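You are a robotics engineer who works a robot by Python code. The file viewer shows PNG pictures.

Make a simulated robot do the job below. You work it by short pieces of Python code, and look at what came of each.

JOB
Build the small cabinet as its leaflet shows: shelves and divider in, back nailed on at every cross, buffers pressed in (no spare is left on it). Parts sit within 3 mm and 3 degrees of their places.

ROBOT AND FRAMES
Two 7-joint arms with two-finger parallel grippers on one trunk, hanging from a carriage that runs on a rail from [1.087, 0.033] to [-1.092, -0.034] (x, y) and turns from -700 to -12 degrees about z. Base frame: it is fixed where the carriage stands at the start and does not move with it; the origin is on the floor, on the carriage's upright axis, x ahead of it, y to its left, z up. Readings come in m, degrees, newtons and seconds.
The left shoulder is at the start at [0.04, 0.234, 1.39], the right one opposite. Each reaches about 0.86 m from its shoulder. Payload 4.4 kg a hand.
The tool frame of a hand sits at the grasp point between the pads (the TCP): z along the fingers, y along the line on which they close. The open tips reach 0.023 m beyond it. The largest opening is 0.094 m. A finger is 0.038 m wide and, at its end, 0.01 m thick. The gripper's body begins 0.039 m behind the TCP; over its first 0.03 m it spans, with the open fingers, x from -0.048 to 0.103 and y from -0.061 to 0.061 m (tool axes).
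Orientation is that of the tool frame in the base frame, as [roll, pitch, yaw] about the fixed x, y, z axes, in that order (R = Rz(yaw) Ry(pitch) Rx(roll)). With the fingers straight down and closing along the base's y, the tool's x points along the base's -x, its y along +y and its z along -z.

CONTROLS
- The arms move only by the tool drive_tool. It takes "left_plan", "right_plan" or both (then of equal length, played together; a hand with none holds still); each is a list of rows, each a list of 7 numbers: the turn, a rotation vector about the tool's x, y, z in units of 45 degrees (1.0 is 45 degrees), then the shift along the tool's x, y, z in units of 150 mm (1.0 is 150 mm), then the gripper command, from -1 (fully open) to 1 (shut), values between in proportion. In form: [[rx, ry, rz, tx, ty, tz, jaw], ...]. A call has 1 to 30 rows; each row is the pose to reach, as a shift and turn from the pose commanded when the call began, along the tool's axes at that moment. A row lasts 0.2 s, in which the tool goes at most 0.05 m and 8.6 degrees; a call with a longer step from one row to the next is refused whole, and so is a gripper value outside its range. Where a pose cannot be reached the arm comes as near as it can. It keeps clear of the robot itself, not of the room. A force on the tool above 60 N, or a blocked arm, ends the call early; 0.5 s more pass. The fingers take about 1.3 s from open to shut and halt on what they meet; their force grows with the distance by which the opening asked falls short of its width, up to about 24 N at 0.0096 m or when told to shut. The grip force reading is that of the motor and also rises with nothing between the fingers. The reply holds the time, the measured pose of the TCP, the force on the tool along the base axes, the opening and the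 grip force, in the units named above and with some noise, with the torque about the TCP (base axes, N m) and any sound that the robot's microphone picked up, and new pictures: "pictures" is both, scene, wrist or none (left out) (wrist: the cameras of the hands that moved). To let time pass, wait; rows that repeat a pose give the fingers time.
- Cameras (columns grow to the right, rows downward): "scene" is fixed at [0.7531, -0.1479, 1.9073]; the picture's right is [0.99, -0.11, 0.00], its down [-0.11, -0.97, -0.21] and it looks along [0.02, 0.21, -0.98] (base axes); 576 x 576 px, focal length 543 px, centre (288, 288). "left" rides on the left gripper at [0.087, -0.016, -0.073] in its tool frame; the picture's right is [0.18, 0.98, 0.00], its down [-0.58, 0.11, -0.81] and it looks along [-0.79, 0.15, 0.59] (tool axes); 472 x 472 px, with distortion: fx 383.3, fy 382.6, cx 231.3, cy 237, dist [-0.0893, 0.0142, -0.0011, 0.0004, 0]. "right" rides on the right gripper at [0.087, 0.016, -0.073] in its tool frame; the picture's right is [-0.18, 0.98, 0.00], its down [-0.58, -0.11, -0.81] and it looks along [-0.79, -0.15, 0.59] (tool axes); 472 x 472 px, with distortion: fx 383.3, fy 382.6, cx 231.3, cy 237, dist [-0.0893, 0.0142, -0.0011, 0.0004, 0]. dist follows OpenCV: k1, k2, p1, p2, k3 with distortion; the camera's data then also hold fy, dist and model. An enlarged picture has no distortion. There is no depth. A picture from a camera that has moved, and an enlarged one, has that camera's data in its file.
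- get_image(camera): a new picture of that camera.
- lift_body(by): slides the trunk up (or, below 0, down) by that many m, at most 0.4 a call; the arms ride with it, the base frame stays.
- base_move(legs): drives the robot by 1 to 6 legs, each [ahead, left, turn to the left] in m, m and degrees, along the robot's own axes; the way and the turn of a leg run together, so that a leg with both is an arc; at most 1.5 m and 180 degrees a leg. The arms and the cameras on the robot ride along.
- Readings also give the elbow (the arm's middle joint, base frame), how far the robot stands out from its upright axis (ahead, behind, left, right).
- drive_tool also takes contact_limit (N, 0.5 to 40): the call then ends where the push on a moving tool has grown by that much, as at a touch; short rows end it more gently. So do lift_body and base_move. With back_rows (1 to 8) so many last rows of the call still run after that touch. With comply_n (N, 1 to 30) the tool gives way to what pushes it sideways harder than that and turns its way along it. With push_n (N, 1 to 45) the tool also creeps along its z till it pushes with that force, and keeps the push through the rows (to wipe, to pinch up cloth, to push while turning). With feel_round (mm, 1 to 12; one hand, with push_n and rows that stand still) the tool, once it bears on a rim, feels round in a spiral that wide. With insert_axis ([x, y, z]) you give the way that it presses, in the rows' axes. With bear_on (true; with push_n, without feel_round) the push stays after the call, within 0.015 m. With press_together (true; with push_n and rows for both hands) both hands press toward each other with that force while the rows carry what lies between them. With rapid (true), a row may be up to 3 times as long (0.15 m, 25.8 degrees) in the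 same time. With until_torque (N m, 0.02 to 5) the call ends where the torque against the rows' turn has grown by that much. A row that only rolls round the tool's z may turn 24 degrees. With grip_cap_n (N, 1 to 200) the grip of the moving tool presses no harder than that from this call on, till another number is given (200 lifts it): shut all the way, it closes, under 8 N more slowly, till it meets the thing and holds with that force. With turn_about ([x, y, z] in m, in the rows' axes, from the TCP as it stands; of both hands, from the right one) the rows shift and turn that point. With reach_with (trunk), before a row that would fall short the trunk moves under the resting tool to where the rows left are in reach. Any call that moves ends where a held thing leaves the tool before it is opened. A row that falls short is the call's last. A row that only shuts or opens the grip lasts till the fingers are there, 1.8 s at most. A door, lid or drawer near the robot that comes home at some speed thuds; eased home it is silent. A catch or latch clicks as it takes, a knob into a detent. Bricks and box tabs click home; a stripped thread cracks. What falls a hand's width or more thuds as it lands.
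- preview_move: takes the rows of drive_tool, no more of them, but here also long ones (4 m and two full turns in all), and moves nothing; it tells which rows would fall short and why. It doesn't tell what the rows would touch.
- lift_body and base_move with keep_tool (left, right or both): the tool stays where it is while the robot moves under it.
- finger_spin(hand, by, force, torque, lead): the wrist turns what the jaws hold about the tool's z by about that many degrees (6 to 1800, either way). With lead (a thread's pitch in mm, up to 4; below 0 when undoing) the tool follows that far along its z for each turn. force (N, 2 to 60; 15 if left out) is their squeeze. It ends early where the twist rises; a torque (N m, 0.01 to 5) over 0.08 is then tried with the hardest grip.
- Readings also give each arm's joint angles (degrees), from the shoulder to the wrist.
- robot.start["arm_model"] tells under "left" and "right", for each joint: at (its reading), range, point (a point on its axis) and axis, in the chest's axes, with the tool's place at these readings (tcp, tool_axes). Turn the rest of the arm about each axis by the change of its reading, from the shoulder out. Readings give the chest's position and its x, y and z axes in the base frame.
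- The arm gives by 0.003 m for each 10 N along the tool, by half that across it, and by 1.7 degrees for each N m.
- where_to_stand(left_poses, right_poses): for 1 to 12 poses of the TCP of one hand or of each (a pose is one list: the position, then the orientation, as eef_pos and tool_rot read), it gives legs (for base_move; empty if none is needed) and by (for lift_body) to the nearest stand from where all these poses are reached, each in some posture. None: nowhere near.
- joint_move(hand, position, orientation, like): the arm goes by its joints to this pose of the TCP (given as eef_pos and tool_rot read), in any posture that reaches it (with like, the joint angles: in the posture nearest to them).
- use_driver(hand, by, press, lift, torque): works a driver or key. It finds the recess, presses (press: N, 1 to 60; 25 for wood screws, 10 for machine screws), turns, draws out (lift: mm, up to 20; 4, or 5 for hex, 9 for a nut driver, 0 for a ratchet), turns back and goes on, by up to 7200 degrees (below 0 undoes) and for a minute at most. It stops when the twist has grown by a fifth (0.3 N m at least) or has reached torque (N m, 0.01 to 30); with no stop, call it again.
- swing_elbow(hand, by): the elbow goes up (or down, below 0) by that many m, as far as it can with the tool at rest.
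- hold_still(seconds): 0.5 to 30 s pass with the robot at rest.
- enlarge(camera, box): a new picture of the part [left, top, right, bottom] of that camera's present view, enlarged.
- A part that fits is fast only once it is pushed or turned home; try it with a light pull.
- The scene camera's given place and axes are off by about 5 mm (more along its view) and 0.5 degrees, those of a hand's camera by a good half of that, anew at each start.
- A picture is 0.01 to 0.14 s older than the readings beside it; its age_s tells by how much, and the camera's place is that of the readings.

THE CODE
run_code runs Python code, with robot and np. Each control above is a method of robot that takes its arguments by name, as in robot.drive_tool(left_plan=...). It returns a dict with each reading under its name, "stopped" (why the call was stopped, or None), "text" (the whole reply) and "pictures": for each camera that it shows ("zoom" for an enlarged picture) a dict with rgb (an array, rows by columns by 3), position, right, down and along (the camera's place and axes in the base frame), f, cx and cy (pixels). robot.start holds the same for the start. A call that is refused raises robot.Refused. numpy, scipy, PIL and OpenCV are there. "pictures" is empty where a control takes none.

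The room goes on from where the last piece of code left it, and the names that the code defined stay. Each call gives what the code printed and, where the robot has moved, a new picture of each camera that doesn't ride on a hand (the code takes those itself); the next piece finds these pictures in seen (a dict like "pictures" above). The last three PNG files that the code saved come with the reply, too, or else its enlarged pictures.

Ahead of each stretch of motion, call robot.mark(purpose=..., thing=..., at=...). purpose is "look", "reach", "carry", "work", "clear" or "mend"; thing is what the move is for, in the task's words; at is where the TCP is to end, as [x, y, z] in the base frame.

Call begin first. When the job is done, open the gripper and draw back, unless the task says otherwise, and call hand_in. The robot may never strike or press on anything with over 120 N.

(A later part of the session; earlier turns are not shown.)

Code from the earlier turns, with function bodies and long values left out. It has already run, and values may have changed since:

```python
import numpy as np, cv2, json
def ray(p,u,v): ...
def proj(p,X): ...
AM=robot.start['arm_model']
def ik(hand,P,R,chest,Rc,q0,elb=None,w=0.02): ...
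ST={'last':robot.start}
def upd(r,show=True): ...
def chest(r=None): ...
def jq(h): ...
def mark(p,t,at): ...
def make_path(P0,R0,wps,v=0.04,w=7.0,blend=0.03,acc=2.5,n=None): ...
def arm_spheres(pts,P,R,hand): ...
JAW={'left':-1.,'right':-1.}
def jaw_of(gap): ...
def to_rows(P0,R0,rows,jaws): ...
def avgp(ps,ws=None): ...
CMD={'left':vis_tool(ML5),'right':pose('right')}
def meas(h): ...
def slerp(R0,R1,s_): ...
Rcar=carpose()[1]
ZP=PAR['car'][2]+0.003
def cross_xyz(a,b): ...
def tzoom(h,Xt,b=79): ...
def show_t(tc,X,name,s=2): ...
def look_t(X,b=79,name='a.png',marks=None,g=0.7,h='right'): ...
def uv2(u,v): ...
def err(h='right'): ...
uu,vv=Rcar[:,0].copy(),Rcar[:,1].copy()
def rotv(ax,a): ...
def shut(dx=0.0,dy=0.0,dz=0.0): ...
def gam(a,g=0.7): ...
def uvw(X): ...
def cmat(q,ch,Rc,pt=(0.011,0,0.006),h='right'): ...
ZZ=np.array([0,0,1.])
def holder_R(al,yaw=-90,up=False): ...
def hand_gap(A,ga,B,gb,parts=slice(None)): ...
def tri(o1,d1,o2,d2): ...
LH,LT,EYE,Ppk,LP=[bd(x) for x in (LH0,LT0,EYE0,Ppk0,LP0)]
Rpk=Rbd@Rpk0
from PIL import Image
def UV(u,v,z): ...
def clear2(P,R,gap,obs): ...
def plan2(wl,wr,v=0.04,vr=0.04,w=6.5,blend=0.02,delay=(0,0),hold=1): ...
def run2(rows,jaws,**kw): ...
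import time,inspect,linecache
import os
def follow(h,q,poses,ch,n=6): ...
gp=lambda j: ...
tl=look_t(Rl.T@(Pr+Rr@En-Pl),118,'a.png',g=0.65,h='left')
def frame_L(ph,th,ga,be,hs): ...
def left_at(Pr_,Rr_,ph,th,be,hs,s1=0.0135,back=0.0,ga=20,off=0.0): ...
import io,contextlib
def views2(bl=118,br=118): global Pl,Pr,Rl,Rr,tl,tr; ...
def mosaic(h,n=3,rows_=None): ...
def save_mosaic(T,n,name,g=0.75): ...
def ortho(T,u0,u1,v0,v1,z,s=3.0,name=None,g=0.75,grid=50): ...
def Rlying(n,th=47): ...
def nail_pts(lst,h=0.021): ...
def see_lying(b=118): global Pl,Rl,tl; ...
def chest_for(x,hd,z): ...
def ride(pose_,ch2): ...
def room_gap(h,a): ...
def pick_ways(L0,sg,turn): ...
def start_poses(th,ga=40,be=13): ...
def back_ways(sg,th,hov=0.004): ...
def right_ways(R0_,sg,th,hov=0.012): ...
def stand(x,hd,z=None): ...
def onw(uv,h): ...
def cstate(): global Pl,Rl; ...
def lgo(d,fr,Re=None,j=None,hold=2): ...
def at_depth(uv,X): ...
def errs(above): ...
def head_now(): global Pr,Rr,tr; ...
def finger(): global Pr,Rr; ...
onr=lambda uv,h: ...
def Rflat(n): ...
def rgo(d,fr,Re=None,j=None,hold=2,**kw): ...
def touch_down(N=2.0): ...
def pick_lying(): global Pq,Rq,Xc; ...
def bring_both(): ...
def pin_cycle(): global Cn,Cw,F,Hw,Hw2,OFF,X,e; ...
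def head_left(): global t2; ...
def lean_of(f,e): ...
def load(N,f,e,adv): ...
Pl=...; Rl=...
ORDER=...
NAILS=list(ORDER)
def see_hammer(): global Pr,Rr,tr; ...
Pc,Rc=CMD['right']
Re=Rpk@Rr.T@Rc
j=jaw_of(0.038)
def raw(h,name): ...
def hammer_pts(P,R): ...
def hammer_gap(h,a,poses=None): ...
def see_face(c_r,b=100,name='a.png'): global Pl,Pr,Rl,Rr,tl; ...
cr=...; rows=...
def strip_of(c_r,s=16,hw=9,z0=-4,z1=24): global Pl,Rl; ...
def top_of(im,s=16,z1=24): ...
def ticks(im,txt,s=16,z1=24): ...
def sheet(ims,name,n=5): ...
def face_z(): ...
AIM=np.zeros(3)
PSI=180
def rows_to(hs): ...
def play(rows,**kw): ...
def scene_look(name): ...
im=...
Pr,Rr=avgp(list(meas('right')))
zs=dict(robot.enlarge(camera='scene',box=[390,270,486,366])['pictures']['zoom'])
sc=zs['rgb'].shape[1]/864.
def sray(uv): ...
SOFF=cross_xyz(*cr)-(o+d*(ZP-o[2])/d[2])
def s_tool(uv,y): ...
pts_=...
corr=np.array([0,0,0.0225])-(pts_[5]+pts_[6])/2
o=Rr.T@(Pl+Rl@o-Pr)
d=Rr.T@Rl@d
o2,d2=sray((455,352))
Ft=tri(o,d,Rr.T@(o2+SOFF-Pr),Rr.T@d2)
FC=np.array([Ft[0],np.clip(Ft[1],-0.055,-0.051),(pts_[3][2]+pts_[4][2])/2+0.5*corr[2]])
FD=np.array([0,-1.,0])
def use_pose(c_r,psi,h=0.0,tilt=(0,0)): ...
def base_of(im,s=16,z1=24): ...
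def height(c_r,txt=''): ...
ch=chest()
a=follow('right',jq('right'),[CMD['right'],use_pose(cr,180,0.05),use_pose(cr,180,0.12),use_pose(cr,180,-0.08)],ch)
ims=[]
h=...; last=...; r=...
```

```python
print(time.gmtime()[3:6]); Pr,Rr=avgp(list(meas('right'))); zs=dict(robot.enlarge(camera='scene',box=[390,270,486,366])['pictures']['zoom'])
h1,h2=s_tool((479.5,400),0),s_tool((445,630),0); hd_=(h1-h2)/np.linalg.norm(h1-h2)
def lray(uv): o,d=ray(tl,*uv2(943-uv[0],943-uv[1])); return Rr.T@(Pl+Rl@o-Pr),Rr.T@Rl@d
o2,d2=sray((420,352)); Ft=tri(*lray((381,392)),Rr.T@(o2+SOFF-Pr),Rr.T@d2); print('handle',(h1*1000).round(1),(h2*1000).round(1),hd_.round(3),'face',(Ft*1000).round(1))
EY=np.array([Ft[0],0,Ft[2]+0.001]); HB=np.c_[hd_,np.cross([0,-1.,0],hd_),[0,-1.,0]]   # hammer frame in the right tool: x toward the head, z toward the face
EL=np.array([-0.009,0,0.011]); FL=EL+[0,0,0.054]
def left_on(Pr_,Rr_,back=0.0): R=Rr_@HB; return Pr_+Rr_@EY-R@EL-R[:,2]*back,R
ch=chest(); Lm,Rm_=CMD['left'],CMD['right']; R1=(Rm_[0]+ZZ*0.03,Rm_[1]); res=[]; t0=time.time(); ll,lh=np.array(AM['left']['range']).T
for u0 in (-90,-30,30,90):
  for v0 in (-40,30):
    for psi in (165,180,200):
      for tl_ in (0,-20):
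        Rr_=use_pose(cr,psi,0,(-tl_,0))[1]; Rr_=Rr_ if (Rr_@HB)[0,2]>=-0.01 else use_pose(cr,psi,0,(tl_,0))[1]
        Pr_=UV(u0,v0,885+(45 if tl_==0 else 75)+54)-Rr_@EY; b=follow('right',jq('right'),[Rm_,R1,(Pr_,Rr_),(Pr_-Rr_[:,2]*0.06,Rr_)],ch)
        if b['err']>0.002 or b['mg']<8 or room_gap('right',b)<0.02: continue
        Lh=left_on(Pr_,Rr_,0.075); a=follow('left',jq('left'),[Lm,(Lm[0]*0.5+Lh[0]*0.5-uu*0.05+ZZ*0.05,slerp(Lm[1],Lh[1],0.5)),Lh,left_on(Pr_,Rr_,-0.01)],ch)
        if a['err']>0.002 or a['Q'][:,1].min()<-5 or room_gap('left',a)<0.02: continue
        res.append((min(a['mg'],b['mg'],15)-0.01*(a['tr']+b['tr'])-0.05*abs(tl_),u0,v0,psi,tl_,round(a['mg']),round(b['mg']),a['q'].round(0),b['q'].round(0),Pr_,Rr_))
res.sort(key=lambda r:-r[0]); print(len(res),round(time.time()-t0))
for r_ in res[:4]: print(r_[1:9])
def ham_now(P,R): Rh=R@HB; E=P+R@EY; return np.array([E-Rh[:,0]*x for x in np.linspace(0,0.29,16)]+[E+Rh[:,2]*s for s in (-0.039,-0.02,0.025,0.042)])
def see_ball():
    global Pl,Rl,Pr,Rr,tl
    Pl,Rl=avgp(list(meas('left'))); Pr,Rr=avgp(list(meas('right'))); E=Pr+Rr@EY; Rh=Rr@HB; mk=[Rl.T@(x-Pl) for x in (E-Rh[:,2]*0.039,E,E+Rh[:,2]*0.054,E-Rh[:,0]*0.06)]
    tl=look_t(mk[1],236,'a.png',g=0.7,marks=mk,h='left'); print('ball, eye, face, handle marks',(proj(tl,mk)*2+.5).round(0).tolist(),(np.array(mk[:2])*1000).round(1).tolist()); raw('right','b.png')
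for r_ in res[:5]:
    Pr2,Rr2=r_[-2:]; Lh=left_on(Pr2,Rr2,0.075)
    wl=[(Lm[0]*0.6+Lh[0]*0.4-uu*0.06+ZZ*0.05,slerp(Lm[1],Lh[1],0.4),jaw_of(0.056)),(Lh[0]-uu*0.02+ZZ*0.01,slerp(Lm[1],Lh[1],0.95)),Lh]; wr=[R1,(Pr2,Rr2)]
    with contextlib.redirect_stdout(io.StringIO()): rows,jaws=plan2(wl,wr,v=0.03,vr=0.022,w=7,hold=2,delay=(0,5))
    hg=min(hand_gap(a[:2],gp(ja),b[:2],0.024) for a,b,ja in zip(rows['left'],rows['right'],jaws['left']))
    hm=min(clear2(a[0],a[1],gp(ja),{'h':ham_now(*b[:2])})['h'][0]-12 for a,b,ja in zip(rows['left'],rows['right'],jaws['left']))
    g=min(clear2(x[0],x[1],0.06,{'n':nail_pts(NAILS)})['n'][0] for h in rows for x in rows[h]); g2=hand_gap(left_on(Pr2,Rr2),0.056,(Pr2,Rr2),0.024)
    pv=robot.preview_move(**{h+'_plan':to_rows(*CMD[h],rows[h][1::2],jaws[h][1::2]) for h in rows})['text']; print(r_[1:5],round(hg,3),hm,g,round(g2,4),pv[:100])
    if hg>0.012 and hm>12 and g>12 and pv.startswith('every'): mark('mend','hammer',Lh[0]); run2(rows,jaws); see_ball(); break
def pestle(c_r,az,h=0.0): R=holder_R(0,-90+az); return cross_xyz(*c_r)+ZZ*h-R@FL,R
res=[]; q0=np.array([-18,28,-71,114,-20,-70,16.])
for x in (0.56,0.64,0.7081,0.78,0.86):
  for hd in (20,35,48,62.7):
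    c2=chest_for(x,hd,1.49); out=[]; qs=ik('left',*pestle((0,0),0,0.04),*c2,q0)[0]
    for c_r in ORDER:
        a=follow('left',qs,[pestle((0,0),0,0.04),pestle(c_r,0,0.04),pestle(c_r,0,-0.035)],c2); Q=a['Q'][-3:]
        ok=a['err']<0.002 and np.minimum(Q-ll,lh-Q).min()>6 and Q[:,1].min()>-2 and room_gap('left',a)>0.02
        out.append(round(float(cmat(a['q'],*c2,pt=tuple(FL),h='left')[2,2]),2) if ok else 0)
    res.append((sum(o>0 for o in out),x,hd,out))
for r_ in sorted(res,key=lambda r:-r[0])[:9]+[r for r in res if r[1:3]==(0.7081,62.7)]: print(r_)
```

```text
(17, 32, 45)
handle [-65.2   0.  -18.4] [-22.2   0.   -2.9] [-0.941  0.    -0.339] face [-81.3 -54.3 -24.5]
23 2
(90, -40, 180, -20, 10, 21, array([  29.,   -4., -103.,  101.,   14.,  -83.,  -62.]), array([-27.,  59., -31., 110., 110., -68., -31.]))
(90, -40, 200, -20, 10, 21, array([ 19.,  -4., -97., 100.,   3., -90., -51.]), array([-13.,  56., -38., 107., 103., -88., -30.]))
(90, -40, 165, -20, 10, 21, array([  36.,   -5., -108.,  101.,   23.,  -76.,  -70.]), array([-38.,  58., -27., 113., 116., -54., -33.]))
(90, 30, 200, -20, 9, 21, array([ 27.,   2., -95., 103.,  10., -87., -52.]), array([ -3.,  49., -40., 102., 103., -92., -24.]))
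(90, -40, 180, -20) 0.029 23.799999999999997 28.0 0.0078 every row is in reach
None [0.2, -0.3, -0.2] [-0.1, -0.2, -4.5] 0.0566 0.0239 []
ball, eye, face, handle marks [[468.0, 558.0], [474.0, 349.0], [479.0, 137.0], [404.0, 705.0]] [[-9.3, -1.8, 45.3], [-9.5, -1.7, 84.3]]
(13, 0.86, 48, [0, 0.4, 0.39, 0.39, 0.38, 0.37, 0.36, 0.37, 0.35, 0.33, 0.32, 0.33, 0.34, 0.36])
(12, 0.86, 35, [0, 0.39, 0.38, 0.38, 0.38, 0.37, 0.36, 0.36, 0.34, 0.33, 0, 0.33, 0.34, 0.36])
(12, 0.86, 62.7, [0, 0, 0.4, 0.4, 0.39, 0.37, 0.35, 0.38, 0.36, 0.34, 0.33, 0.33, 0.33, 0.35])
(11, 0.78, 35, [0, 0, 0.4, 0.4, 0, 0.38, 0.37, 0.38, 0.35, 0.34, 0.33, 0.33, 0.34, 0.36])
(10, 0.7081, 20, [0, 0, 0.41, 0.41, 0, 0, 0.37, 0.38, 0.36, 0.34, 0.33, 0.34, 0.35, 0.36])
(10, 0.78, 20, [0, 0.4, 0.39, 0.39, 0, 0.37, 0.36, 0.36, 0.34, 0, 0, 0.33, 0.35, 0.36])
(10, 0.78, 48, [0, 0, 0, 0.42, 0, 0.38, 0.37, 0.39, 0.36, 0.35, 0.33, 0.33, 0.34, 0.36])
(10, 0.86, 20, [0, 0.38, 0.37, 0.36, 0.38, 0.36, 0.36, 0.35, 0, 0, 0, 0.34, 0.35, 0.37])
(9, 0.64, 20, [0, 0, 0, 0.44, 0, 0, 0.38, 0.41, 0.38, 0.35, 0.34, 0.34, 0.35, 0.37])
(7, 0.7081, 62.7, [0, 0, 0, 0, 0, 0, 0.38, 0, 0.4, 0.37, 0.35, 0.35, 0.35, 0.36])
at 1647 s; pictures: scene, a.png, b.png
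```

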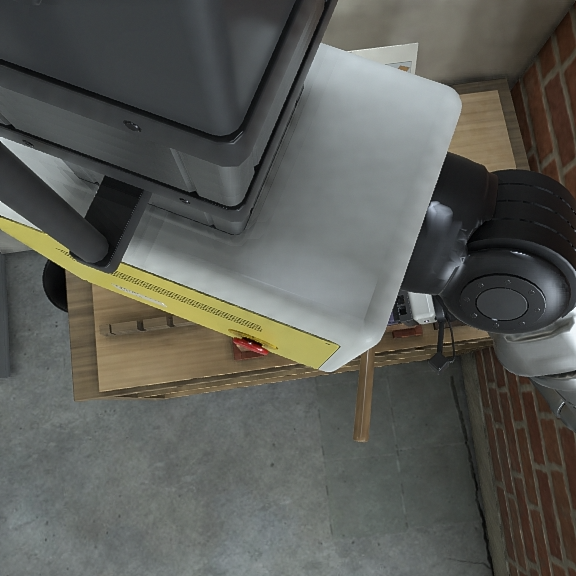

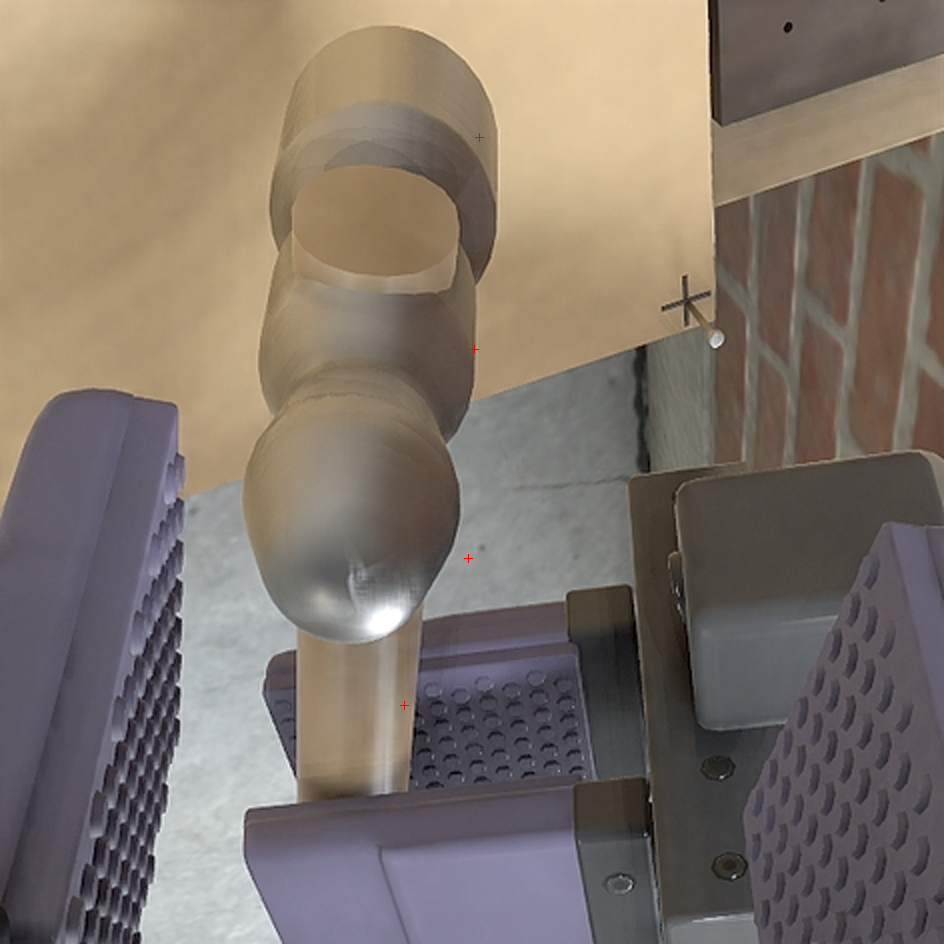

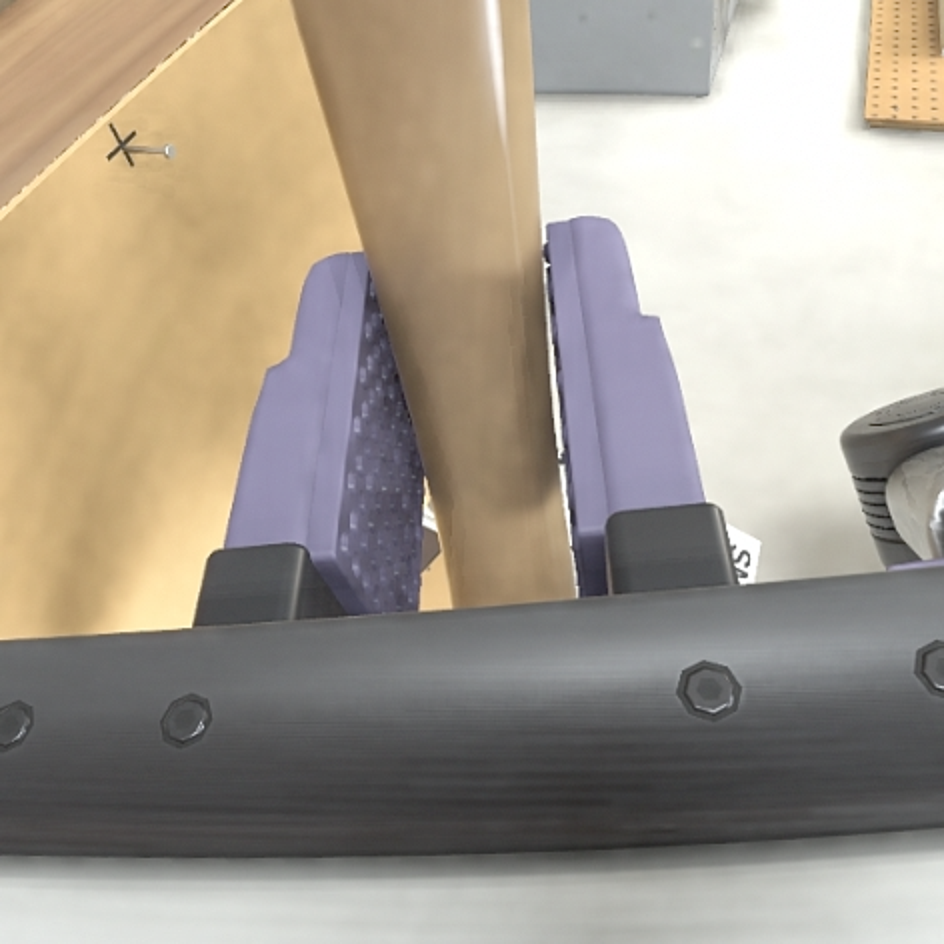

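View /workdir/runs/start0/help1.txt

```text
     1	def pick_pose(k,be=5,yaw=90):
     2	    R=presser_R(be,yaw); return NG[k]-R@HX,R
     3	
     4	def see_head(k_,name='a.png',b=100):
     5	    global Pr,Rr,tr
     6	    Pr,Rr=avgp(list(meas('right'))); Xt=Rr.T@(NG[k_]-Pr); tr=tzoom('right',Xt+Rr.T@[0,0,-0.004],b); dist=(Xt-tr['position'])@tr['along']
     7	    hb_=head_blob(tr,proj(tr,Xt)[0],0.00185*tr['f']/dist); X=on_plane(tr,hb_[0],Rr[2],NG[k_][2]-Pr[2]) if hb_ else Xt
     8	    print('head in tool',(X*1000).round(1),'expected',(Xt*1000).round(1),'dia',hb_ and round(hb_[1]*dist/tr['f']*1000,2),'err',(err()*1000).round(1))
     9	    tr['rgb']=np.clip((tr['rgb']/255.)**0.6*255,0,255).astype(np.uint8); show_t(tr,[X,X+Rr.T@[0,0,-0.0152]],name); return X
    10	
    11	def head_hole(uvh,uvo,k_):
    12	    Xh=on_plane(tr,uv2(*uvh),Rr[2],NG[k_][2]-Pr[2]); Xo=on_plane(tr,uv2(*uvo),Rr[2],NG[k_][2]-0.0167-Pr[2]); off=Rr@(Xh-Xo); off[2]=0
    13	    print('head',(Xh*1000).round(1),'hole',(Xo*1000).round(1),'head off the hole',(off*1000).round(1)); return Xh,Xo,off
    14	
    15	def shut(dx=0.0,dy=0.0,dz=0.0):
    16	    P,R=CMD['right']; d=np.array([dx,dy,dz])*0.001
    17	    rows=([[0,0,0,*(d/0.15),JAW['right']]] if np.linalg.norm(d)>0.0007 else [])+[[0,0,0,*(d/0.15),1]]*2
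    18	    r=robot.drive_tool(right_plan=rows,grip_cap_n=200,pictures='none'); upd(r,False); CMD['right']=(P+R@d,R); JAW['right']=1.0
    19	    print('shut',r['right_finger_gap'],r['right_grasp_force'],r['right_contact_force']); return r
    20	
    21	def fetch_far(hov=0.020,dry=False,pre=(0,0,0)):
    22	    global HR_,NR_
    23	    P,R=CMD['right']; pre=np.array(pre,float); HR_=np.array([Xh[0]-pre[0]*0.001,0,Xh[2]-pre[2]*0.001]); NR_=R.T@(-ZZ); T_=HR_+NR_*0.0262
    24	    Pe=site()+ZZ*hov-Rfetch@T_
    25	    if not dry:
    26	        r=shut(*pre)
    27	        if r['right_finger_gap']<0.0015: return
    28	        P,R=CMD['right']
    29	    o=-R[:,0]*(off@R[:,0]); o[2]=0
    30	    P2=np.r_[P[:2]+o[:2]+[-0.003,0.003],0.96]; P3=Pe+F0*0.02+ZZ*0.025
    31	    rows=make_path(P+o+ZZ*0.02,R,[(P2,R),(np.r_[P2[:2]*0.75+P3[:2]*0.25,0.985],slerp(R,Rfetch,0.3)),(P3,Rfetch),(Pe+F0*0.005+ZZ*0.005,Rfetch),(Pe,Rfetch)],0.04,7,0.016)
    32	    rows=[(P+o*0.8+ZZ*0.002,R,0),(P+o+ZZ*0.008,R,0),(P+o+ZZ*0.02,R,0)]+rows+[rows[-1]]
    33	    tips=np.array([x[0]+x[1]@T_ for x in rows]); print('lowest tip over the right column',tips[(tips[:,0]<1.04)&(tips[:,0]>0.97),2].min().round(4),'gap to left',round(min(hand_gap(CMD['left'],0.016,x[:2],0.003) for x in rows[-6:]),4))
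    34	    sim('right',jq('right'),rows,*chest(),label='sim')
    35	    if dry: return
    36	    mark('carry','nail',Pe); r=robot.drive_tool(right_plan=to_rows(P,R,rows,[1.0]*len(rows)),pictures='none'); upd(r,False); CMD['right']=rows[-1][:2]
    37	    print(len(rows),r['stopped'],r['right_finger_gap'],r['right_contact_force'],'err',(err()*1000).round(1)); see_brought()
    38	
    39	def see_brought(b=100):
    40	    global Pl,Rl,Pr,Rr,tl,tip_r,n_r
    41	    Pl,Rl=avgp(list(meas('left'))); Pr,Rr=avgp(list(meas('right'))); c=cross_xyz(*cr); tip_r=HR_+NR_*0.0262; n_r=NR_
    42	    T=Pr+Rr@tip_r; Tl=Rl.T@(T-Pl); nl=Rl.T@Rr@NR_; a=np.array([-0.019,0,0.023])-Tl
    43	    print('tip-cross',(Rcar.T@(T-c)*1000).round(1),'tip in left',(Tl*1000).round(1),'ha',round(-a@nl*1000,1),'s',round(a@np.array([-nl[2],0,nl[0]])*1000,1),'al',np.degrees(np.arctan2(nl[0],nl[2])).round(1),'err l',(err('left')*1000).round(1))
    44	    mk=[Rl.T@(c-Pl),Tl,Tl-nl*0.0262]; tl=look_t(Tl-nl*0.012,b,'a.png',g=0.6,marks=mk,h='left'); print('marks',(proj(tl,mk)*2+.5).round(0).tolist())
    45	
    46	def rim_view(uvh,b=24,name='b.png'):
    47	    o,d=ray(tl,*uv2(*uvh)); d=d/np.linalg.norm(d); nl=Rl.T@Rr@n_r; Hm=Rl.T@(Pr+Rr@HR_-Pl); X=o+d*((Hm-o)@d)
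    48	    print('model: view above the head plane',np.degrees(np.arcsin(d@nl)).round(1),'head seen - model',((X-Hm)*1000).round(1),'dist',round((Hm-o)@d*1000,1))
    49	    t2=look_t(X,b,name,g=0.55,marks=[X],h='left'); print('px per mm',round(t2['f']*2/((Hm-o)@d*1000),1))
    50	
    51	def see_far(b=100,name='a.png',g=0.75):
    52	    global tr
    53	    c,T,Hd=state_far(); mk=[Rr.T@(x-Pr) for x in (cross_xyz(*cr),T,Hd)]; tr=look_t((mk[0]+mk[2])/2,b,name,g=g,marks=mk,h='right'); print('marks',(proj(tr,mk)*2+.5).round(0).tolist())
    54	
    55	def state_far():
    56	    global Pl,Rl,Pr,Rr
    57	    Pl,Rl=avgp(list(meas('left'))); Pr,Rr=avgp(list(meas('right'))); c=site(); T=Pl+Rl@TH; Hd=T-Rl@NH*0.0262
    58	    print('FGZ: tip',(RF.T@(T-c)*1000).round(1),'head',(RF.T@(Hd-c)*1000).round(1),'finger',(RF.T@(Pr+Rr@PP-c)*1000).round(1),'head in right',(Rr.T@(Hd-Pr)*1000).round(1)); return c,T,Hd
    59	
    60	def look_t(X,b=79,name='a.png',marks=None,g=0.7,h='right'):
    61	    tc=tzoom(h,np.array(X),b); tc['rgb0']=tc['rgb']; tc['rgb']=np.clip((tc['rgb']/255.)**g*255,0,255).astype(np.uint8); show_t(tc,marks if marks is not None else [X],name); return tc
    62	
    63	def tzoom(h,Xt,b=79):
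    64	    """enlargement around a point given in the tool frame, with its camera in tool coordinates"""
    65	    u,v=proj(toolcam(h,f=383.,cx=231.3,cy=237.),Xt)[0]; p=hz(h,u,v,b); tc=toolcam(h,f=p['f'],cx=p['cx'],cy=p['cy']); tc['rgb']=p['rgb']; tc['raw']=p; return tc
    66	
    67	def on_plane(tc,uv,n_,d_):
    68	    o,d=ray(tc,*uv); return o+d*(d_-o@n_)/(d@n_)
    69	
    70	def uv2(u,v): return (u/2-.25,v/2-.25)
    71	
    72	def ray(p,u,v):
    73	    if 'dist' in p and p['dist'] is not None and np.any(p['dist']):
    74	        K=np.array([[p['f'],0,p['cx']],[0,p.get('fy',p['f']),p['cy']],[0,0,1.]])
    75	        x,y=cv2.undistortPoints(np.array([[[u,v]]],float),K,np.array(p['dist'],float))[0,0]
    76	    else:
    77	        x=(u-p['cx'])/p['f']; y=(v-p['cy'])/p.get('fy',p['f'])
    78	    d=camR(p)@np.array([x,y,1.]); return np.array(p['position'],float),d/np.linalg.norm(d)
    79	
    80	def proj(p,X):
    81	    X=np.atleast_2d(X); c=(X-np.array(p['position']))@camR(p)
    82	    x=c[:,0]/c[:,2]; y=c[:,1]/c[:,2]
    83	    if 'dist' in p and p['dist'] is not None and np.any(p['dist']):
    84	        k1,k2,p1,p2,k3=p['dist']; r2=x*x+y*y; s=1+k1*r2+k2*r2**2+k3*r2**3
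    85	        x,y=x*s+2*p1*x*y+p2*(r2+2*x*x), y*s+p1*(r2+2*y*y)+2*p2*x*y
    86	    return np.stack([p['f']*x+p['cx'],p.get('fy',p['f'])*y+p['cy']],1)
    87	
    88	def show_t(tc,X,name,s=2):
    89	    im=cv2.resize(tc['rgb'],None,fx=s,fy=s,interpolation=cv2.INTER_CUBIC)
    90	    for u,v in proj(tc,X): cv2.drawMarker(im,(int((u+.5)*s),int((v+.5)*s)),(255,0,0),cv2.MARKER_CROSS,9,1)
    91	    if name: Image.fromarray(im).save(name)
    92	    return im
    93	
    94	def tri(o1,d1,o2,d2):
    95	    A=np.zeros((3,3));b=np.zeros(3)
    96	    for o,d in((o1,d1),(o2,d2)): d=d/np.linalg.norm(d); M=np.eye(3)-np.outer(d,d); A+=M; b+=M@o
    97	    return np.linalg.solve(A,b)
    98	
    99	def make_path(P0,R0,wps,v=0.04,w=7.0,blend=0.03,acc=2.5,n=None):
   100	    """wps: list of (P,R[,jaw]); returns rows of (P,R,s) with rounded corners and eased ends"""
   101	    Ps=[np.array(P0,float)]+[np.array(x[0],float) for x in wps]; Rs=[R0]+[x[1] for x in wps]
   102	    L=[max(np.linalg.norm(Ps[i+1]-Ps[i]),np.degrees(np.linalg.norm(rv(Rs[i+1]@Rs[i].T)))*v/w,1e-6) for i in range(len(wps))]
   103	    S=np.r_[0,np.cumsum(L)]; sl=Slerp(S,Rot.from_matrix(np.array(Rs))); Ps=np.array(Ps)
   104	    def at(s):
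   105	        b=min(blend,s,S[-1]-s); ss=np.clip(s+b*np.linspace(-1,1,11),0,S[-1])
   106	        return np.stack([np.interp(ss,S,Ps[:,j]) for j in range(3)],1).mean(0), sl(ss).mean().as_matrix()
   107	    N=n or max(2,int(np.ceil(S[-1]/v+min(acc,max(1,S[-1]/v)))))
   108	    a=min(acc,N/2); tt=np.arange(N)+.5; vel=np.minimum(1,np.minimum(tt,N-tt)/a); s=np.cumsum(vel)/vel.sum()*S[-1]
   109	    return [at(min(x,S[-1]))+(float(np.interp(x,S,np.arange(len(S)))),) for x in s]
   110	
   111	def jaw_list(h,wps,rows):
   112	    js=[JAW[h]]
   113	    for x in wps: js.append(x[2] if len(x)>2 and x[2] is not None else js[-1])
   114	    return [float(np.interp(r_[2],np.arange(len(js)),js)) for r_ in rows]
   115	
   116	def to_rows(P0,R0,rows,jaws):
   117	    return [[float(x) for x in np.r_[np.degrees(rv(R0.T@R))/45,R0.T@(P-P0)/0.15,j]] for (P,R,*_),j in zip(rows,jaws)]
   118	
   119	def sim(hand,q,rows,ch,Rc,show=True,label=''):
   120	    o=track(hand,q,[(x[0],x[1]) for x in rows],[ch]*len(rows),[Rc]*len(rows)); best={}
   121	    for (qq,pts,e,ea),x in zip(o,rows):
   122	        X,r,nm=arm_spheres(pts,x[0],x[1],hand)
   123	        for kx,b in OBS.items():
   124	            d=dbox(b,X)-r; i=d.argmin()
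   125	            if kx not in best or d[i]<best[kx][0]: best[kx]=(round(float(d[i]),3),nm[i])
   126	    lo,hi=np.array(AM[hand]['range']).T; Q=np.array([x[0] for x in o]); mg=np.minimum(Q-lo,hi-Q).min(0)
   127	    if show: print(label,len(rows),'rows q',o[-1][0].round(0),'elb',o[-1][1][3].round(3),'err',round(max(x[2] for x in o),4),round(max(x[3] for x in o),1),'margin',mg.min().round(0),'j',mg.argmin()+1,{k_:v for k_,v in best.items() if v[0]<0.05})
   128	    return o[-1][0]
   129	
   130	def track(hand,q,targets,chs,Rcs,its=3):
   131	    q=np.array(q,float); out=[]; lo,hi=LIM[hand]; I6=1e-5*np.eye(6)
   132	    for (P,R),c_,Rc_ in zip(targets,chs,Rcs):
   133	        for it in range(its+1):
   134	            p,Rq,pts,axs=fk(hand,q,c_,Rc_,True); e=np.r_[P-p,rv(R@Rq.T)]
   135	            if it==its: break
   136	            d=p-pts; J=np.vstack([(axs[:,[1,2,0]]*d[:,[2,0,1]]-axs[:,[2,0,1]]*d[:,[1,2,0]]).T,axs.T]); Wi=np.ones(7)
   137	            for _ in range(3):
   138	                dq=np.degrees((Wi[:,None]*J.T)@np.linalg.solve((J*Wi)@J.T+I6,e)); dq*=min(1,25/max(1e-9,np.abs(dq).max()))
   139	                bad=((q+dq<lo)|(q+dq>hi))&(Wi>0)
   140	                if not bad.any(): break
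   141	                Wi=Wi*(~bad)
   142	            q=np.clip(q+dq,lo,hi)
   143	        out.append((q.copy(),pts,np.linalg.norm(e[:3]),np.degrees(np.linalg.norm(e[3:]))))
   144	    return out
   145	
   146	def ik(hand,P,R,chest,Rc,q0,elb=None,w=0.02):
   147	    lo,hi=np.array(AM[hand]['range']).T
   148	    def f(q):
   149	        p,Rq,pts,_=fk(hand,q,chest,Rc,True)
   150	        e=[(p-P)*10,Rot.from_matrix(Rq@R.T).as_rotvec(),(q-q0)*1e-5]
   151	        if elb is not None: e.append((pts[3]-elb)*w)
   152	        return np.concatenate(e)
   153	    s=least_squares(f,np.clip(q0,lo+1e-3,hi-1e-3),bounds=(lo,hi),x_scale=57.)
   154	    p,Rq,pts,_=fk(hand,s.x,chest,Rc,True)
   155	    return s.x,np.linalg.norm(p-P),np.degrees(np.linalg.norm(Rot.from_matrix(Rq@R.T).as_rotvec())),pts
   156	
   157	def fk(hand,q,chest=None,Rc=None,full=False):
   158	    A,Pt,Ks,K2,at,tcp,ta=_K[hand]; an=np.radians(np.asarray(q)-at)
   159	    Rs=I3+np.sin(an)[:,None,None]*Ks+(1-np.cos(an))[:,None,None]*K2
   160	    R=I3 if Rc is None else Rc; t_=np.zeros(3) if chest is None else chest; pts=np.empty((7,3)); axs=np.empty((7,3))
   161	    for i in range(7):
   162	        pts[i]=R@Pt[i]+t_; axs[i]=R@A[i]; R=R@Rs[i]; t_=pts[i]-R@Pt[i]
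   163	    P=R@tcp+t_; R=R@ta
   164	    return (P,R,pts,axs) if full else (P,R)
   165	
   166	def cmat(q,ch,Rc,pt=(0.011,0,0.006),h='right'):
   167	    p,Rq,pts,axs=fk(h,q,ch,Rc,True); X=p+Rq@np.array(pt); Jv=np.cross(axs,X-pts).T; e=np.exp(XC)
   168	    C=Jv@np.diag([e[0],e[0],e[1],e[1],e[2],e[2],e[2]])@Jv.T+e[3]*np.eye(3)
   169	    def sk(v): return np.array([[0,-v[2],v[1]],[v[2],0,-v[0]],[-v[1],v[0],0]])
   170	    a=sk(X-p); C+=e[4]*a@a.T; b=sk(X-np.array([ch[0],ch[1],2.1])); C+=e[5]*b@b.T
   171	    return C*1000
   172	
   173	def chest(r=None):
   174	    r=r or ST['last']; return np.array(r['chest position'],float),np.array(r['chest axes'],float).T
   175	
   176	def chest_at(x,hd,z):
   177	    B=np.array([x,b0[1]+(x-b0[0])*0.0307,0]); o=RZ(hd-b0[2])@(c_-[b0[0],b0[1],0]); o[2]=z
   178	    return B+o,RZ(hd-b0[2])@Rc_
   179	
   180	def lift(by,keep=None):
   181	    r=upd(robot.lift_body(by=by,**({'keep_tool':keep} if keep else {})),False); rep(r)
   182	    for h in CMD:
   183	        if keep not in (h,'both'): CMD[h]=(CMD[h][0]+[0,0,by],CMD[h][1])
   184	        NK[h]=1; fuse(h)
   185	    return r
   186	
   187	def base(legs,keep=None):
   188	    b0=ST['last']['robot x, y, heading']; T0=(np.array([b0[0],b0[1],0]),RZ(b0[2]))
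   189	    r=upd(robot.base_move(legs=legs,**({'keep_tool':keep} if keep else {})),False); rep(r)
   190	    b1=r['robot x, y, heading']; T1=(np.array([b1[0],b1[1],0]),RZ(b1[2]))
   191	    for h in CMD:
   192	        if keep not in (h,'both'): CMD[h]=comp(T1,rel(T0,CMD[h]))
   193	        NK[h]=1 if keep not in (h,'both') else 0; fuse(h)
   194	    return r
   195	
   196	def mark(p,t,at): robot.mark(purpose=p,thing=t,at=[round(float(x),4) for x in at])
   197	
   198	def meas(h):
   199	    p=robot.get_image(camera=h)['pictures'][h]; p['cam']=h; p['given']=(p['position'],camR(p))
   200	    return pose(h),given_tool(p),fk(h,jq(h),*chest())
   201	
   202	def avgp(ps,ws=None):
   203	    ws=np.ones(len(ps)) if ws is None else np.array(ws,float)
   204	    return np.average([p[0] for p in ps],0,ws),Rot.from_matrix(np.array([p[1] for p in ps])).mean(ws).as_matrix()
   205	
   206	def jaw_of(gap): return float(np.clip(1-2*gap/0.094,-1,1))
   207	
   208	def rep(r,hands=('left','right')):
   209	    s=f"t={r.get('time_s')} stopped={r.get('stopped')} base={r.get('robot x, y, heading')} chest_z={r.get('chest position',[0,0,0])[2]}"
   210	    for h in hands:
   211	        s+=f"\n {h}: p={r[h+'_eef_pos']} rot={r[h+'_tool_rot']} F={r[h+'_contact_force']} T={r[h+'_wrist_torque']} gap={r[h+'_finger_gap']} grip={r[h+'_grasp_force']} q={r[h+'_joint angles']} elb={r[h+'_elbow']}"
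   212	    known=set(robot.start.keys())
   213	    ex={k_:v for k_,v in r.items() if k_ not in known}
   214	    if ex: s+='\n extra: '+str(ex)
   215	    print(s)
   216	
   217	def fuse(h,gain=None,show=True):
   218	    a,b,c=meas(h); m=avgp([a,b]); LOG.append((h,CMD[h],a,b,c))
   219	    if show: print('  vs cmd: tcp',*dpose(a,CMD[h]),'cam',*dpose(b,CMD[h]),'fk',*dpose(c,CMD[h]))
   220	    NK[h]=min(NK[h]+1,5); g=1/NK[h] if gain is None else gain
   221	    if g>0: CMD[h]=avgp([CMD[h],m],[1-g+1e-9,g])
   222	
   223	def hand_gap(A,ga,B,gb,parts=slice(None)):
   224	    d=9
   225	    for (P1,R1),g1,(P2,R2),g2 in ((A,ga,B,gb),(B,gb,A,ga)):
   226	        X=(P1+box_pts(hand_boxes(g1)[parts])@R1.T-P2)@R2
   227	        for a,b in hand_boxes(g2)[parts]:
   228	            e=np.maximum(a-X,X-b); d=min(d,float(np.where((e>0).any(1),np.linalg.norm(np.maximum(e,0),axis=1),e.max(1)).min()))
   229	    return d
   230	
   231	def cam_corners(h):
   232	    s_=-1 if h=='left' else 1; pos=np.array([0.087,0.016*s_,-0.073]); rt=np.array([-0.18*s_,0.98,0]); dn=np.array([-0.58,-0.11*s_,-0.81]); al=np.array([-0.79,-0.15*s_,0.59])
   233	    return np.array([pos+rt*a+dn*b+al*c for a in (-0.022,0.022) for b in (-0.022,0.022) for c in (0.001,-0.025)])
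   234	
   235	def arm_spheres(pts,P,R,hand):
   236	    sh,el,wr=pts[1],pts[3],pts[5]; X=[];r=[];nm=[]
   237	    for t_ in np.linspace(0,1,6): X.append(sh+(el-sh)*t_); r.append(0.07); nm.append('upper')
   238	    X.append(el); r.append(0.085); nm.append('elbow')
   239	    for t_ in np.linspace(0,1,12): X.append(el+(wr-el)*t_); r.append(0.06-0.02*t_); nm.append('fore')
   240	    X.append(wr); r.append(0.058); nm.append('wrist')
   241	    for x in (-.03,.03):
   242	        for y in (-.05,0,.05):
   243	            for z in (-.039,-.07,-.1): X.append(P+R@[x,y,z]); r.append(0.); nm.append('body')
   244	    X.append(P+R@[0.092,-0.016 if hand=='left' else 0.016,-0.078]); r.append(0.025); nm.append('cam')
   245	    X.append(P+R@[-0.04,0,-0.07]); r.append(0.018); nm.append('box')
   246	    return np.array(X),np.array(r),nm
   247	
   248	OBS: {'wall': (array([0.469 , 1.0149, 1.2   ]), array([[ 0.9995, -0.0307,  0.    ],
   249	       [ 0.0307,  0.9995,  0.    ],
   250	       [ 0.    ,  0.    ,  1.    ]]), array([3. , 0.5, 1.5])), 'brick': (array([1.8841, 0.0579, 1.2   ]), array([[ 0.9995, -0.0307,  0.    ],
   251	       [ 0.0307,  0.9995,  0.    ],
   252	       [ 0.    ,  0.    ,  1.    ]]), array([0.5, 3. , 1.5])), 'bench': (array([0.8388, 0.2159, 0.386 ]), array([[ 0.9995, -0.0307,  0.    ],
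   253	       [ 0.0307,  0.9995,  0.    ],
   254	       [ 0.    ,  0.    ,  1.    ]]), array([0.52 , 0.3  , 0.386])), 'leaflet': (array([0.8413, 0.3613, 0.9295]), array([[ 0.9997, -0.0121,  0.021 ],
   255	       [ 0.0243,  0.4999, -0.8658],
   256	       [ 0.    ,  0.866 ,  0.5   ]]), array([0.212 , 0.1523, 0.004 ])), 'carcass': (array([0.8484, 0.0996, 0.8301]), array([[ 0.9997, -0.0236,  0.    ],
   257	       [ 0.0236,  0.9997,  0.    ],
   258	       [ 0.    ,  0.    ,  1.    ]]), array([0.181 , 0.131 , 0.0565])), 'nails': (array([0.8485, 0.0996, 0.88  ]), array([[ 0.9997, -0.0247,  0.    ],
   259	       [ 0.0247,  0.9997,  0.    ],
   260	       [ 0.    ,  0.    ,  1.    ]]), array([0.175, 0.125, 0.032]))}
   261	
```

View /workdir/runs/start0/help2.txt

```text
     1	def Ruse(psi): return rotv([0,0,1],psi-180)@rotv(vv,90)@Rpk
     2	
     3	def vantage(u,v,hh,az,p):
     4	    R=holder_R(p,-90+az); cam=UV(u,v,885+hh); return cam-R@np.array([0.087,-0.016,-0.073]),R
     5	
     6	def cross_centre(tc,uv0,h='right'):
     7	    g_=tc['rgb'].astype(np.float32); r_=g_[...,0]
     8	    yy,xx=np.mgrid[:r_.shape[0],:r_.shape[1]]; near=np.hypot(xx-uv0[0],yy-uv0[1])<110
     9	    im=tc['rgb'].astype(int); wood=near&(im[...,0]>im[...,2]+25); bg=np.median(r_[wood])
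    10	    m=((r_<bg*0.5)&(im[...,2]<=im[...,0]+6)).astype(np.uint8); m=cv2.morphologyEx(m,cv2.MORPH_OPEN,np.ones((5,5)))
    11	    R=CMD[h][1]; X0=on_plane(tc,uv0,R[2],ZP-CMD[h][0][2])
    12	    ax=[R.T@PANT[1][:,0],R.T@PANT[1][:,1]]; T=np.zeros((181,181),np.float32); c0=proj(tc,X0)[0]
    13	    for a_,b_ in ((ax[0],ax[1]),(ax[1],ax[0])):
    14	        q=proj(tc,[X0+a_*s1*0.0045+b_*s2*0.0006 for s1,s2 in((1,1),(1,-1),(-1,-1),(-1,1))])-c0+90
    15	        cv2.fillConvexPoly(T,np.round(q*16).astype(np.int32),1.0,cv2.LINE_8,4)
    16	    T=T-cv2.GaussianBlur(T,(0,0),6)
    17	    cc=cv2.filter2D(m.astype(np.float32),-1,T,borderType=cv2.BORDER_CONSTANT); cc[~near]=-1e9
    18	    v,u=np.unravel_index(cc.argmax(),cc.shape); return np.array([u,v],float),cc.max()/np.maximum(T,0).sum()
    19	
    20	def cross_xyz(a,b): return PANT[0]+PANT[1]@[a,b,0.0015]
    21	
    22	def UV(u,v,z): return np.r_[(C0+Rcar@np.array([u,v,0])*0.001)[:2],z*0.001]
    23	
    24	def look_nail(h=0.0248,name='a.png',b=100):
    25	    global Pr,Rr,tr
    26	    Pr,Rr=avgp(list(meas('right'))); c=cross_xyz(*cr); mk=[Rr.T@(x-Pr) for x in (c,c+ZZ*h)]; tr=look_t(Rr.T@(c+ZZ*0.014-Pr),b,name,g=0.75,marks=mk); print('marks',(proj(tr,mk)*2+.5).round(0).tolist(),'head in tool',(mk[1]*1000).round(1))
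    27	
    28	def aim(uvb,uvh,h=0.0248):
    29	    global NB,NHd,NA
    30	    NB=Pr+Rr@on_plane(tr,uv2(*uvb),Rr[2],ZP-Pr[2]); NHd=Pr+Rr@on_plane(tr,uv2(*uvh),Rr[2],ZP+h-Pr[2]); NA=(NHd-NB)/np.linalg.norm(NHd-NB); e=RF.T@NA
    31	    print('head in tool',(Rr.T@(NHd-Pr)*1000).round(1),'lean F,G',np.degrees(np.arctan2(e[:2],e[2])).round(1),'base - cross model',(RF.T@(NB-cross_xyz(*cr))*1000).round(1))
    32	
    33	def touch(N=30,kG=1.15,ke=0.45,fix=0.5):
    34	    global NA
    35	    e=RF.T@(Pr+Rr@PX-NHd)*1000; E=RF.T@CMD['right'][1]@err()*1000; d=np.array([-e[0]+ke*E[0],-e[1]+ke*E[1],1.5-e[2]+0.5*E[2]]); mark('work','nail',CMD['right'][0]-ZZ*0.02)
    36	    f,e=rstep([d*[0.8,0.8,0.4],d*[1,1,0.85],d],hold=2)
    37	    if abs(e[1])>1.3: f,e=rstep([(0,-e[1]*0.6,0)],hold=2)
    38	    C=Cnow(); a=RF.T@NA; s=-a*[1,1,0]*24.8*fix; a=a*[1-fix,1-fix,1]; NA=RF@a; l=np.array([0,-e[1]*0.4,0]); d=-C@(a*N); d[1]-=(kG-1)*C[1,2]*N; z0=np.array([0,0,-e[2]])
    39	    return rstep([l+z0]+[l+z0+d*t+s*w for t,w in zip((0.22,0.48,0.76,1),(0.3,1,1,1))],hold=2)
    40	
    41	def push_in(f,kG=1.25):
    42	    if abs(f[0])>3 or abs(f[1])>3 or f[2]<20: print('check'); return f,None
    43	    f,e=press_to(46,f,0.7,kG)
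    44	    for i in range(3):
    45	        if e[2]<-9.0 or abs(f[0])>4.5 or abs(f[1])>4.5 or f[2]<30: break
    46	        f,e=press_to(54,f,0.0 if e[2]>-4 else 1.0,kG)
    47	    return f,e
    48	
    49	def leave(f,c_r=None,hov=0.0335):
    50	    """take the load off without dragging the head, then lift and flow on to the next nail"""
    51	    global cr
    52	    C=Cnow(); d=C@(f-np.array([0,0,10.])); mark('clear','nail',CMD['right'][0]+ZZ*0.04)
    53	    f,e=rstep([d*0.3,d*0.65,d*0.92,d],hold=1); d=C@f; P0,R0=CMD['right']
    54	    rows=[(P0+RF@x*0.001,R0,0) for x in (d*0.6,d+[0,0,1.0],d+[0,0,6])]; P1=rows[-1][0]; zc=ZP+0.023+0.040
    55	    if c_r is not None:
    56	        cr=c_r; P2=cross_xyz(*cr)+ZZ*hov-Rfl@PX; dd=P2-P1
    57	        rows+=make_path(P1,R0,[(np.r_[P1[:2]+dd[:2]*0.15,zc],R0),(np.r_[P1[:2]+dd[:2]*0.8,zc],Rfl),(P2,Rfl)],0.03,6,0.012); rows+=[rows[-1]]; mark('reach','nail',P2)
    58	    else: rows+=[(np.r_[P1[:2],zc],R0,0)]
    59	    t0=ST['last']['time_s']; r=robot.drive_tool(right_plan=to_rows(P0,R0,rows,[1.0]*len(rows)),pictures='none'); upd(r,False); CMD['right']=rows[-1][:2]
    60	    st=[round(float(np.linalg.norm(a[0]-b[0]))*1000,1) for a,b in zip(rows[-5:],rows[-4:])]
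    61	    print(len(rows),'rows, last steps',st,'extra time',round(r['time_s']-t0-0.2*len(rows),2),'left at the reply',((np.array(r['right_eef_pos'])-CMD['right'][0])*1000).round(1),'later',(CMD['right'][1]@err()*1000).round(1),r['stopped'] or '')
    62	    if c_r is not None: look_nail()
    63	
    64	EYE: array([1.2584, 0.2747, 0.7993])
    65	Ppk: array([1.2569, 0.1996, 0.8087])
    66	Rpk: array([[ 0.0247, -0.9394,  0.3419],
    67	       [-0.9997, -0.0232,  0.0084],
    68	       [-0.    , -0.342 , -0.9397]])
    69	FC: array([-0.075 , -0.0526,  0.0292])
    70	FD: array([-0.    , -0.9397,  0.342 ])
    71	def bd(X): X=np.array(X,float); return C00+Dbd+Rbd@(X-C00)
    72	
    73	NG: {(0, 0): array([1.0959, 0.0695, 0.8027]), (0, 1): array([1.1238, 0.0702, 0.8027]), (0, 2): array([1.1518, 0.0708, 0.8027]), (0, 3): array([1.1798, 0.0715, 0.8027]), (1, 0): array([1.0965, 0.0415, 0.8027]), (1, 1): array([1.1245, 0.0422, 0.8024]), (1, 2): array([1.1525, 0.0429, 0.8027]), (1, 3): array([1.1805, 0.0435, 0.8028]), (2, 0): array([1.0972, 0.0135, 0.8027]), (2, 1): array([1.1252, 0.0142, 0.8027]), (2, 2): array([1.1532, 0.0149, 0.8027]), (2, 3): array([1.1812, 0.0156, 0.8027]), (3, 0): array([ 1.0979, -0.0145,  0.8027]), (3, 1): array([ 1.1259, -0.0138,  0.8027]), (3, 2): array([ 1.1539, -0.0131,  0.8027]), (3, 3): array([ 1.1819, -0.0124,  0.8027])}
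    74	Rd: array([[ 0.0318, -0.9995, -0.    ],
    75	       [-0.9995, -0.0318, -0.    ],
    76	       [ 0.    ,  0.    , -1.    ]])
    77	Rcar: array([[ 0.9995, -0.0318,  0.    ],
    78	       [ 0.0318,  0.9995,  0.    ],
    79	       [ 0.    ,  0.    ,  1.    ]])
    80	C0: array([0.8485, 0.0996, 0.    ])
    81	PX: array([0.012, 0.   , 0.023])
    82	NR_: array([0.2368, 0.    , 0.9715])
    83	tip_r: array([-0.0076,  0.    ,  0.0454])
    84	n_r: array([0.2368, 0.    , 0.9715])
    85	GA: 31
    86	AL: 42
    87	HA: 0.0163
    88	S_: 0.002
    89	BP: 21.5
    90	DV: 0.0008
    91	CR: array([[ 0.732 ,  0.0068, -0.2174],
    92	       [ 0.0068,  0.8087,  0.0639],
    93	       [-0.2174,  0.0639,  0.4868]])
    94	STARTED: [(0.1725, 0.1225), (0.1725, 0.042), (0.1725, -0.042), (0.1725, -0.1225), (0.09, -0.1225), (0.0, -0.1225), (-0.09, -0.1225), (-0.1725, -0.1225), (-0.1725, -0.042), (-0.1725, 0.1225), (-0.1725, 0.042), (0.09, 0.1225), (0.0, 0.1225), (-0.09, 0.1225)]
    95	
```

View /workdir/runs/start0/help3.txt

```text
     1	def Rpit(th,psi=0.0):
     2	    t=np.radians(th); return rotv(np.array([0,0,1.]),psi)@Rcar@np.array([[-np.cos(t),0,np.sin(t)],[0,1,0],[-np.sin(t),0,-np.cos(t)]])
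     3	
     4	def left_giving(Pr,Rr,hz_=0.007):
     5	    zl=-Rr[:,1]; xl=Rr[:,2]; Rl=np.stack([xl,np.cross(zl,xl),zl],1)
     6	    return Pr+Rr@[0.0115,0,hz_]-Rl@HL,Rl
     7	
     8	def see_given():
     9	    global Pl,Rl,Pr,Rr,tr,Xh,Xe
    10	    Pl,Rl=avgp(list(meas('left'))); Pr,Rr=avgp(list(meas('right')))
    11	    Xh=Rr.T@(Pl+Rl@HL-Pr); Xe=Rr.T@(Pl+Rl@[-0.0186,0,0.0226]-Pr); print(Xh*1000,Xe*1000,ST['last']['left_finger_gap'],(err()*1000).round(1),(err('left')*1000).round(1))
    12	    tr=look_t((Xh+Xe)/2,118,g=0.8,marks=[Xh,Xe])
    13	
    14	def meet(Nw,beta=33,alpha=79):
    15	    Rr=Rot.from_rotvec(Rcar[:,1]*np.radians(beta)).as_matrix()@Rd; Pr=Nw-Rr@TN
    16	    zl=Rcar@[np.sin(np.radians(alpha)),0,-np.cos(np.radians(alpha))]; xl=-Rcar[:,1]; Rl=np.stack([xl,np.cross(zl,xl),zl],1)
    17	    return Pr,Rr,Nw-Rl@[-0.0116,0,0.017],Rl
    18	
    19	def hz(cam,u,v,b=79):
    20	    u=int(np.clip(u-b/2,0,472-b)); v=int(np.clip(v-b/2,0,472-b))
    21	    p=dict(robot.enlarge(camera=cam,box=[u,v,u+b,v+b])['pictures']['zoom']); p['cx']-=.5; p['cy']-=.5; p['cam']=cam; return p
    22	
    23	def toolcam(h,pr=None,f=1149.,cx=743.,cy=762.):
    24	    pr=pr or PAR; t_,Rm=MOUNT[h]; c_=pr[h]; Rc_=Rm@Rot.from_rotvec(c_[:3]).as_matrix()
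    25	    return dict(position=t_+Rm@c_[3:],right=Rc_[:,0],down=Rc_[:,1],along=Rc_[:,2],f=f,cx=cx,cy=cy)
    26	
    27	def camR(p):
    28	    M=np.array([p['right'],p['down'],p['along']],float).T
    29	    u,s,vt=np.linalg.svd(M); return u@vt
    30	
    31	def hand_boxes(gap):
    32	    g=gap/2
    33	    B=[((-0.019,g,-0.015),(0.019,g+0.013,0.023)),((-0.019,-g-0.013,-0.015),(0.019,-g,0.023)),((-0.019,-g-0.02,-0.039),(0.019,g+0.02,-0.015)),
    34	       ((-0.03,-0.061,-0.069),(0.03,0.061,-0.039)),((-0.049,-0.018,-0.095),(-0.03,0.018,-0.039)),((0.03,-0.035,-0.1),(0.115,0.035,-0.045)),((-0.035,-0.045,-0.15),(0.035,0.045,-0.069))]
    35	    return [(np.array(a),np.array(b)) for a,b in B]
    36	
    37	def head_blob(tc,uv0,rad):
    38	    g_=cv2.GaussianBlur(tc['rgb'].astype(np.float32).mean(2),(0,0),0.8); im=tc['rgb'].astype(int)
    39	    pu=cv2.dilate(((im[...,2]>im[...,1]+6)&(im[...,2]>im[...,0]-2)).astype(np.uint8),np.ones((5,5)))>0
    40	    yy,xx=np.mgrid[:g_.shape[0],:g_.shape[1]]; near=(np.hypot(xx-uv0[0],yy-uv0[1])<rad*3.6)&~pu
    41	    bg=np.median(g_[near]); m=((g_>bg*1.45+4)&near).astype(np.uint8)
    42	    m=cv2.morphologyEx(m,cv2.MORPH_CLOSE,np.ones((3,3))); m=cv2.morphologyEx(m,cv2.MORPH_OPEN,cv2.getStructuringElement(cv2.MORPH_ELLIPSE,(int(rad*1.25)|1,)*2))
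    43	    n_,lab,st_,ce=cv2.connectedComponentsWithStats(m)
    44	    if n_<2: return None
    45	    i=1+st_[1:,4].argmax(); x,y,w_,h_,_=st_[i]
    46	    return np.array([x+(w_-1)/2,y+h_-0.5-w_/2*0.87]),w_
    47	
    48	def gam(a,g=0.7): return np.clip((a/255.)**g*255,0,255).astype(np.uint8)
    49	
    50	def given_tool(p):
    51	    t_,Rm=MOUNT[p['cam']]; R=p['given'][1]@Rm.T; return p['given'][0]-R@t_,R
    52	
    53	def pose(h,r=None):
    54	    r=r or ST['last']
    55	    return np.array(r[h+'_eef_pos'],float),Rot.from_euler('xyz',r[h+'_tool_rot'],degrees=True).as_matrix()
    56	
    57	
```

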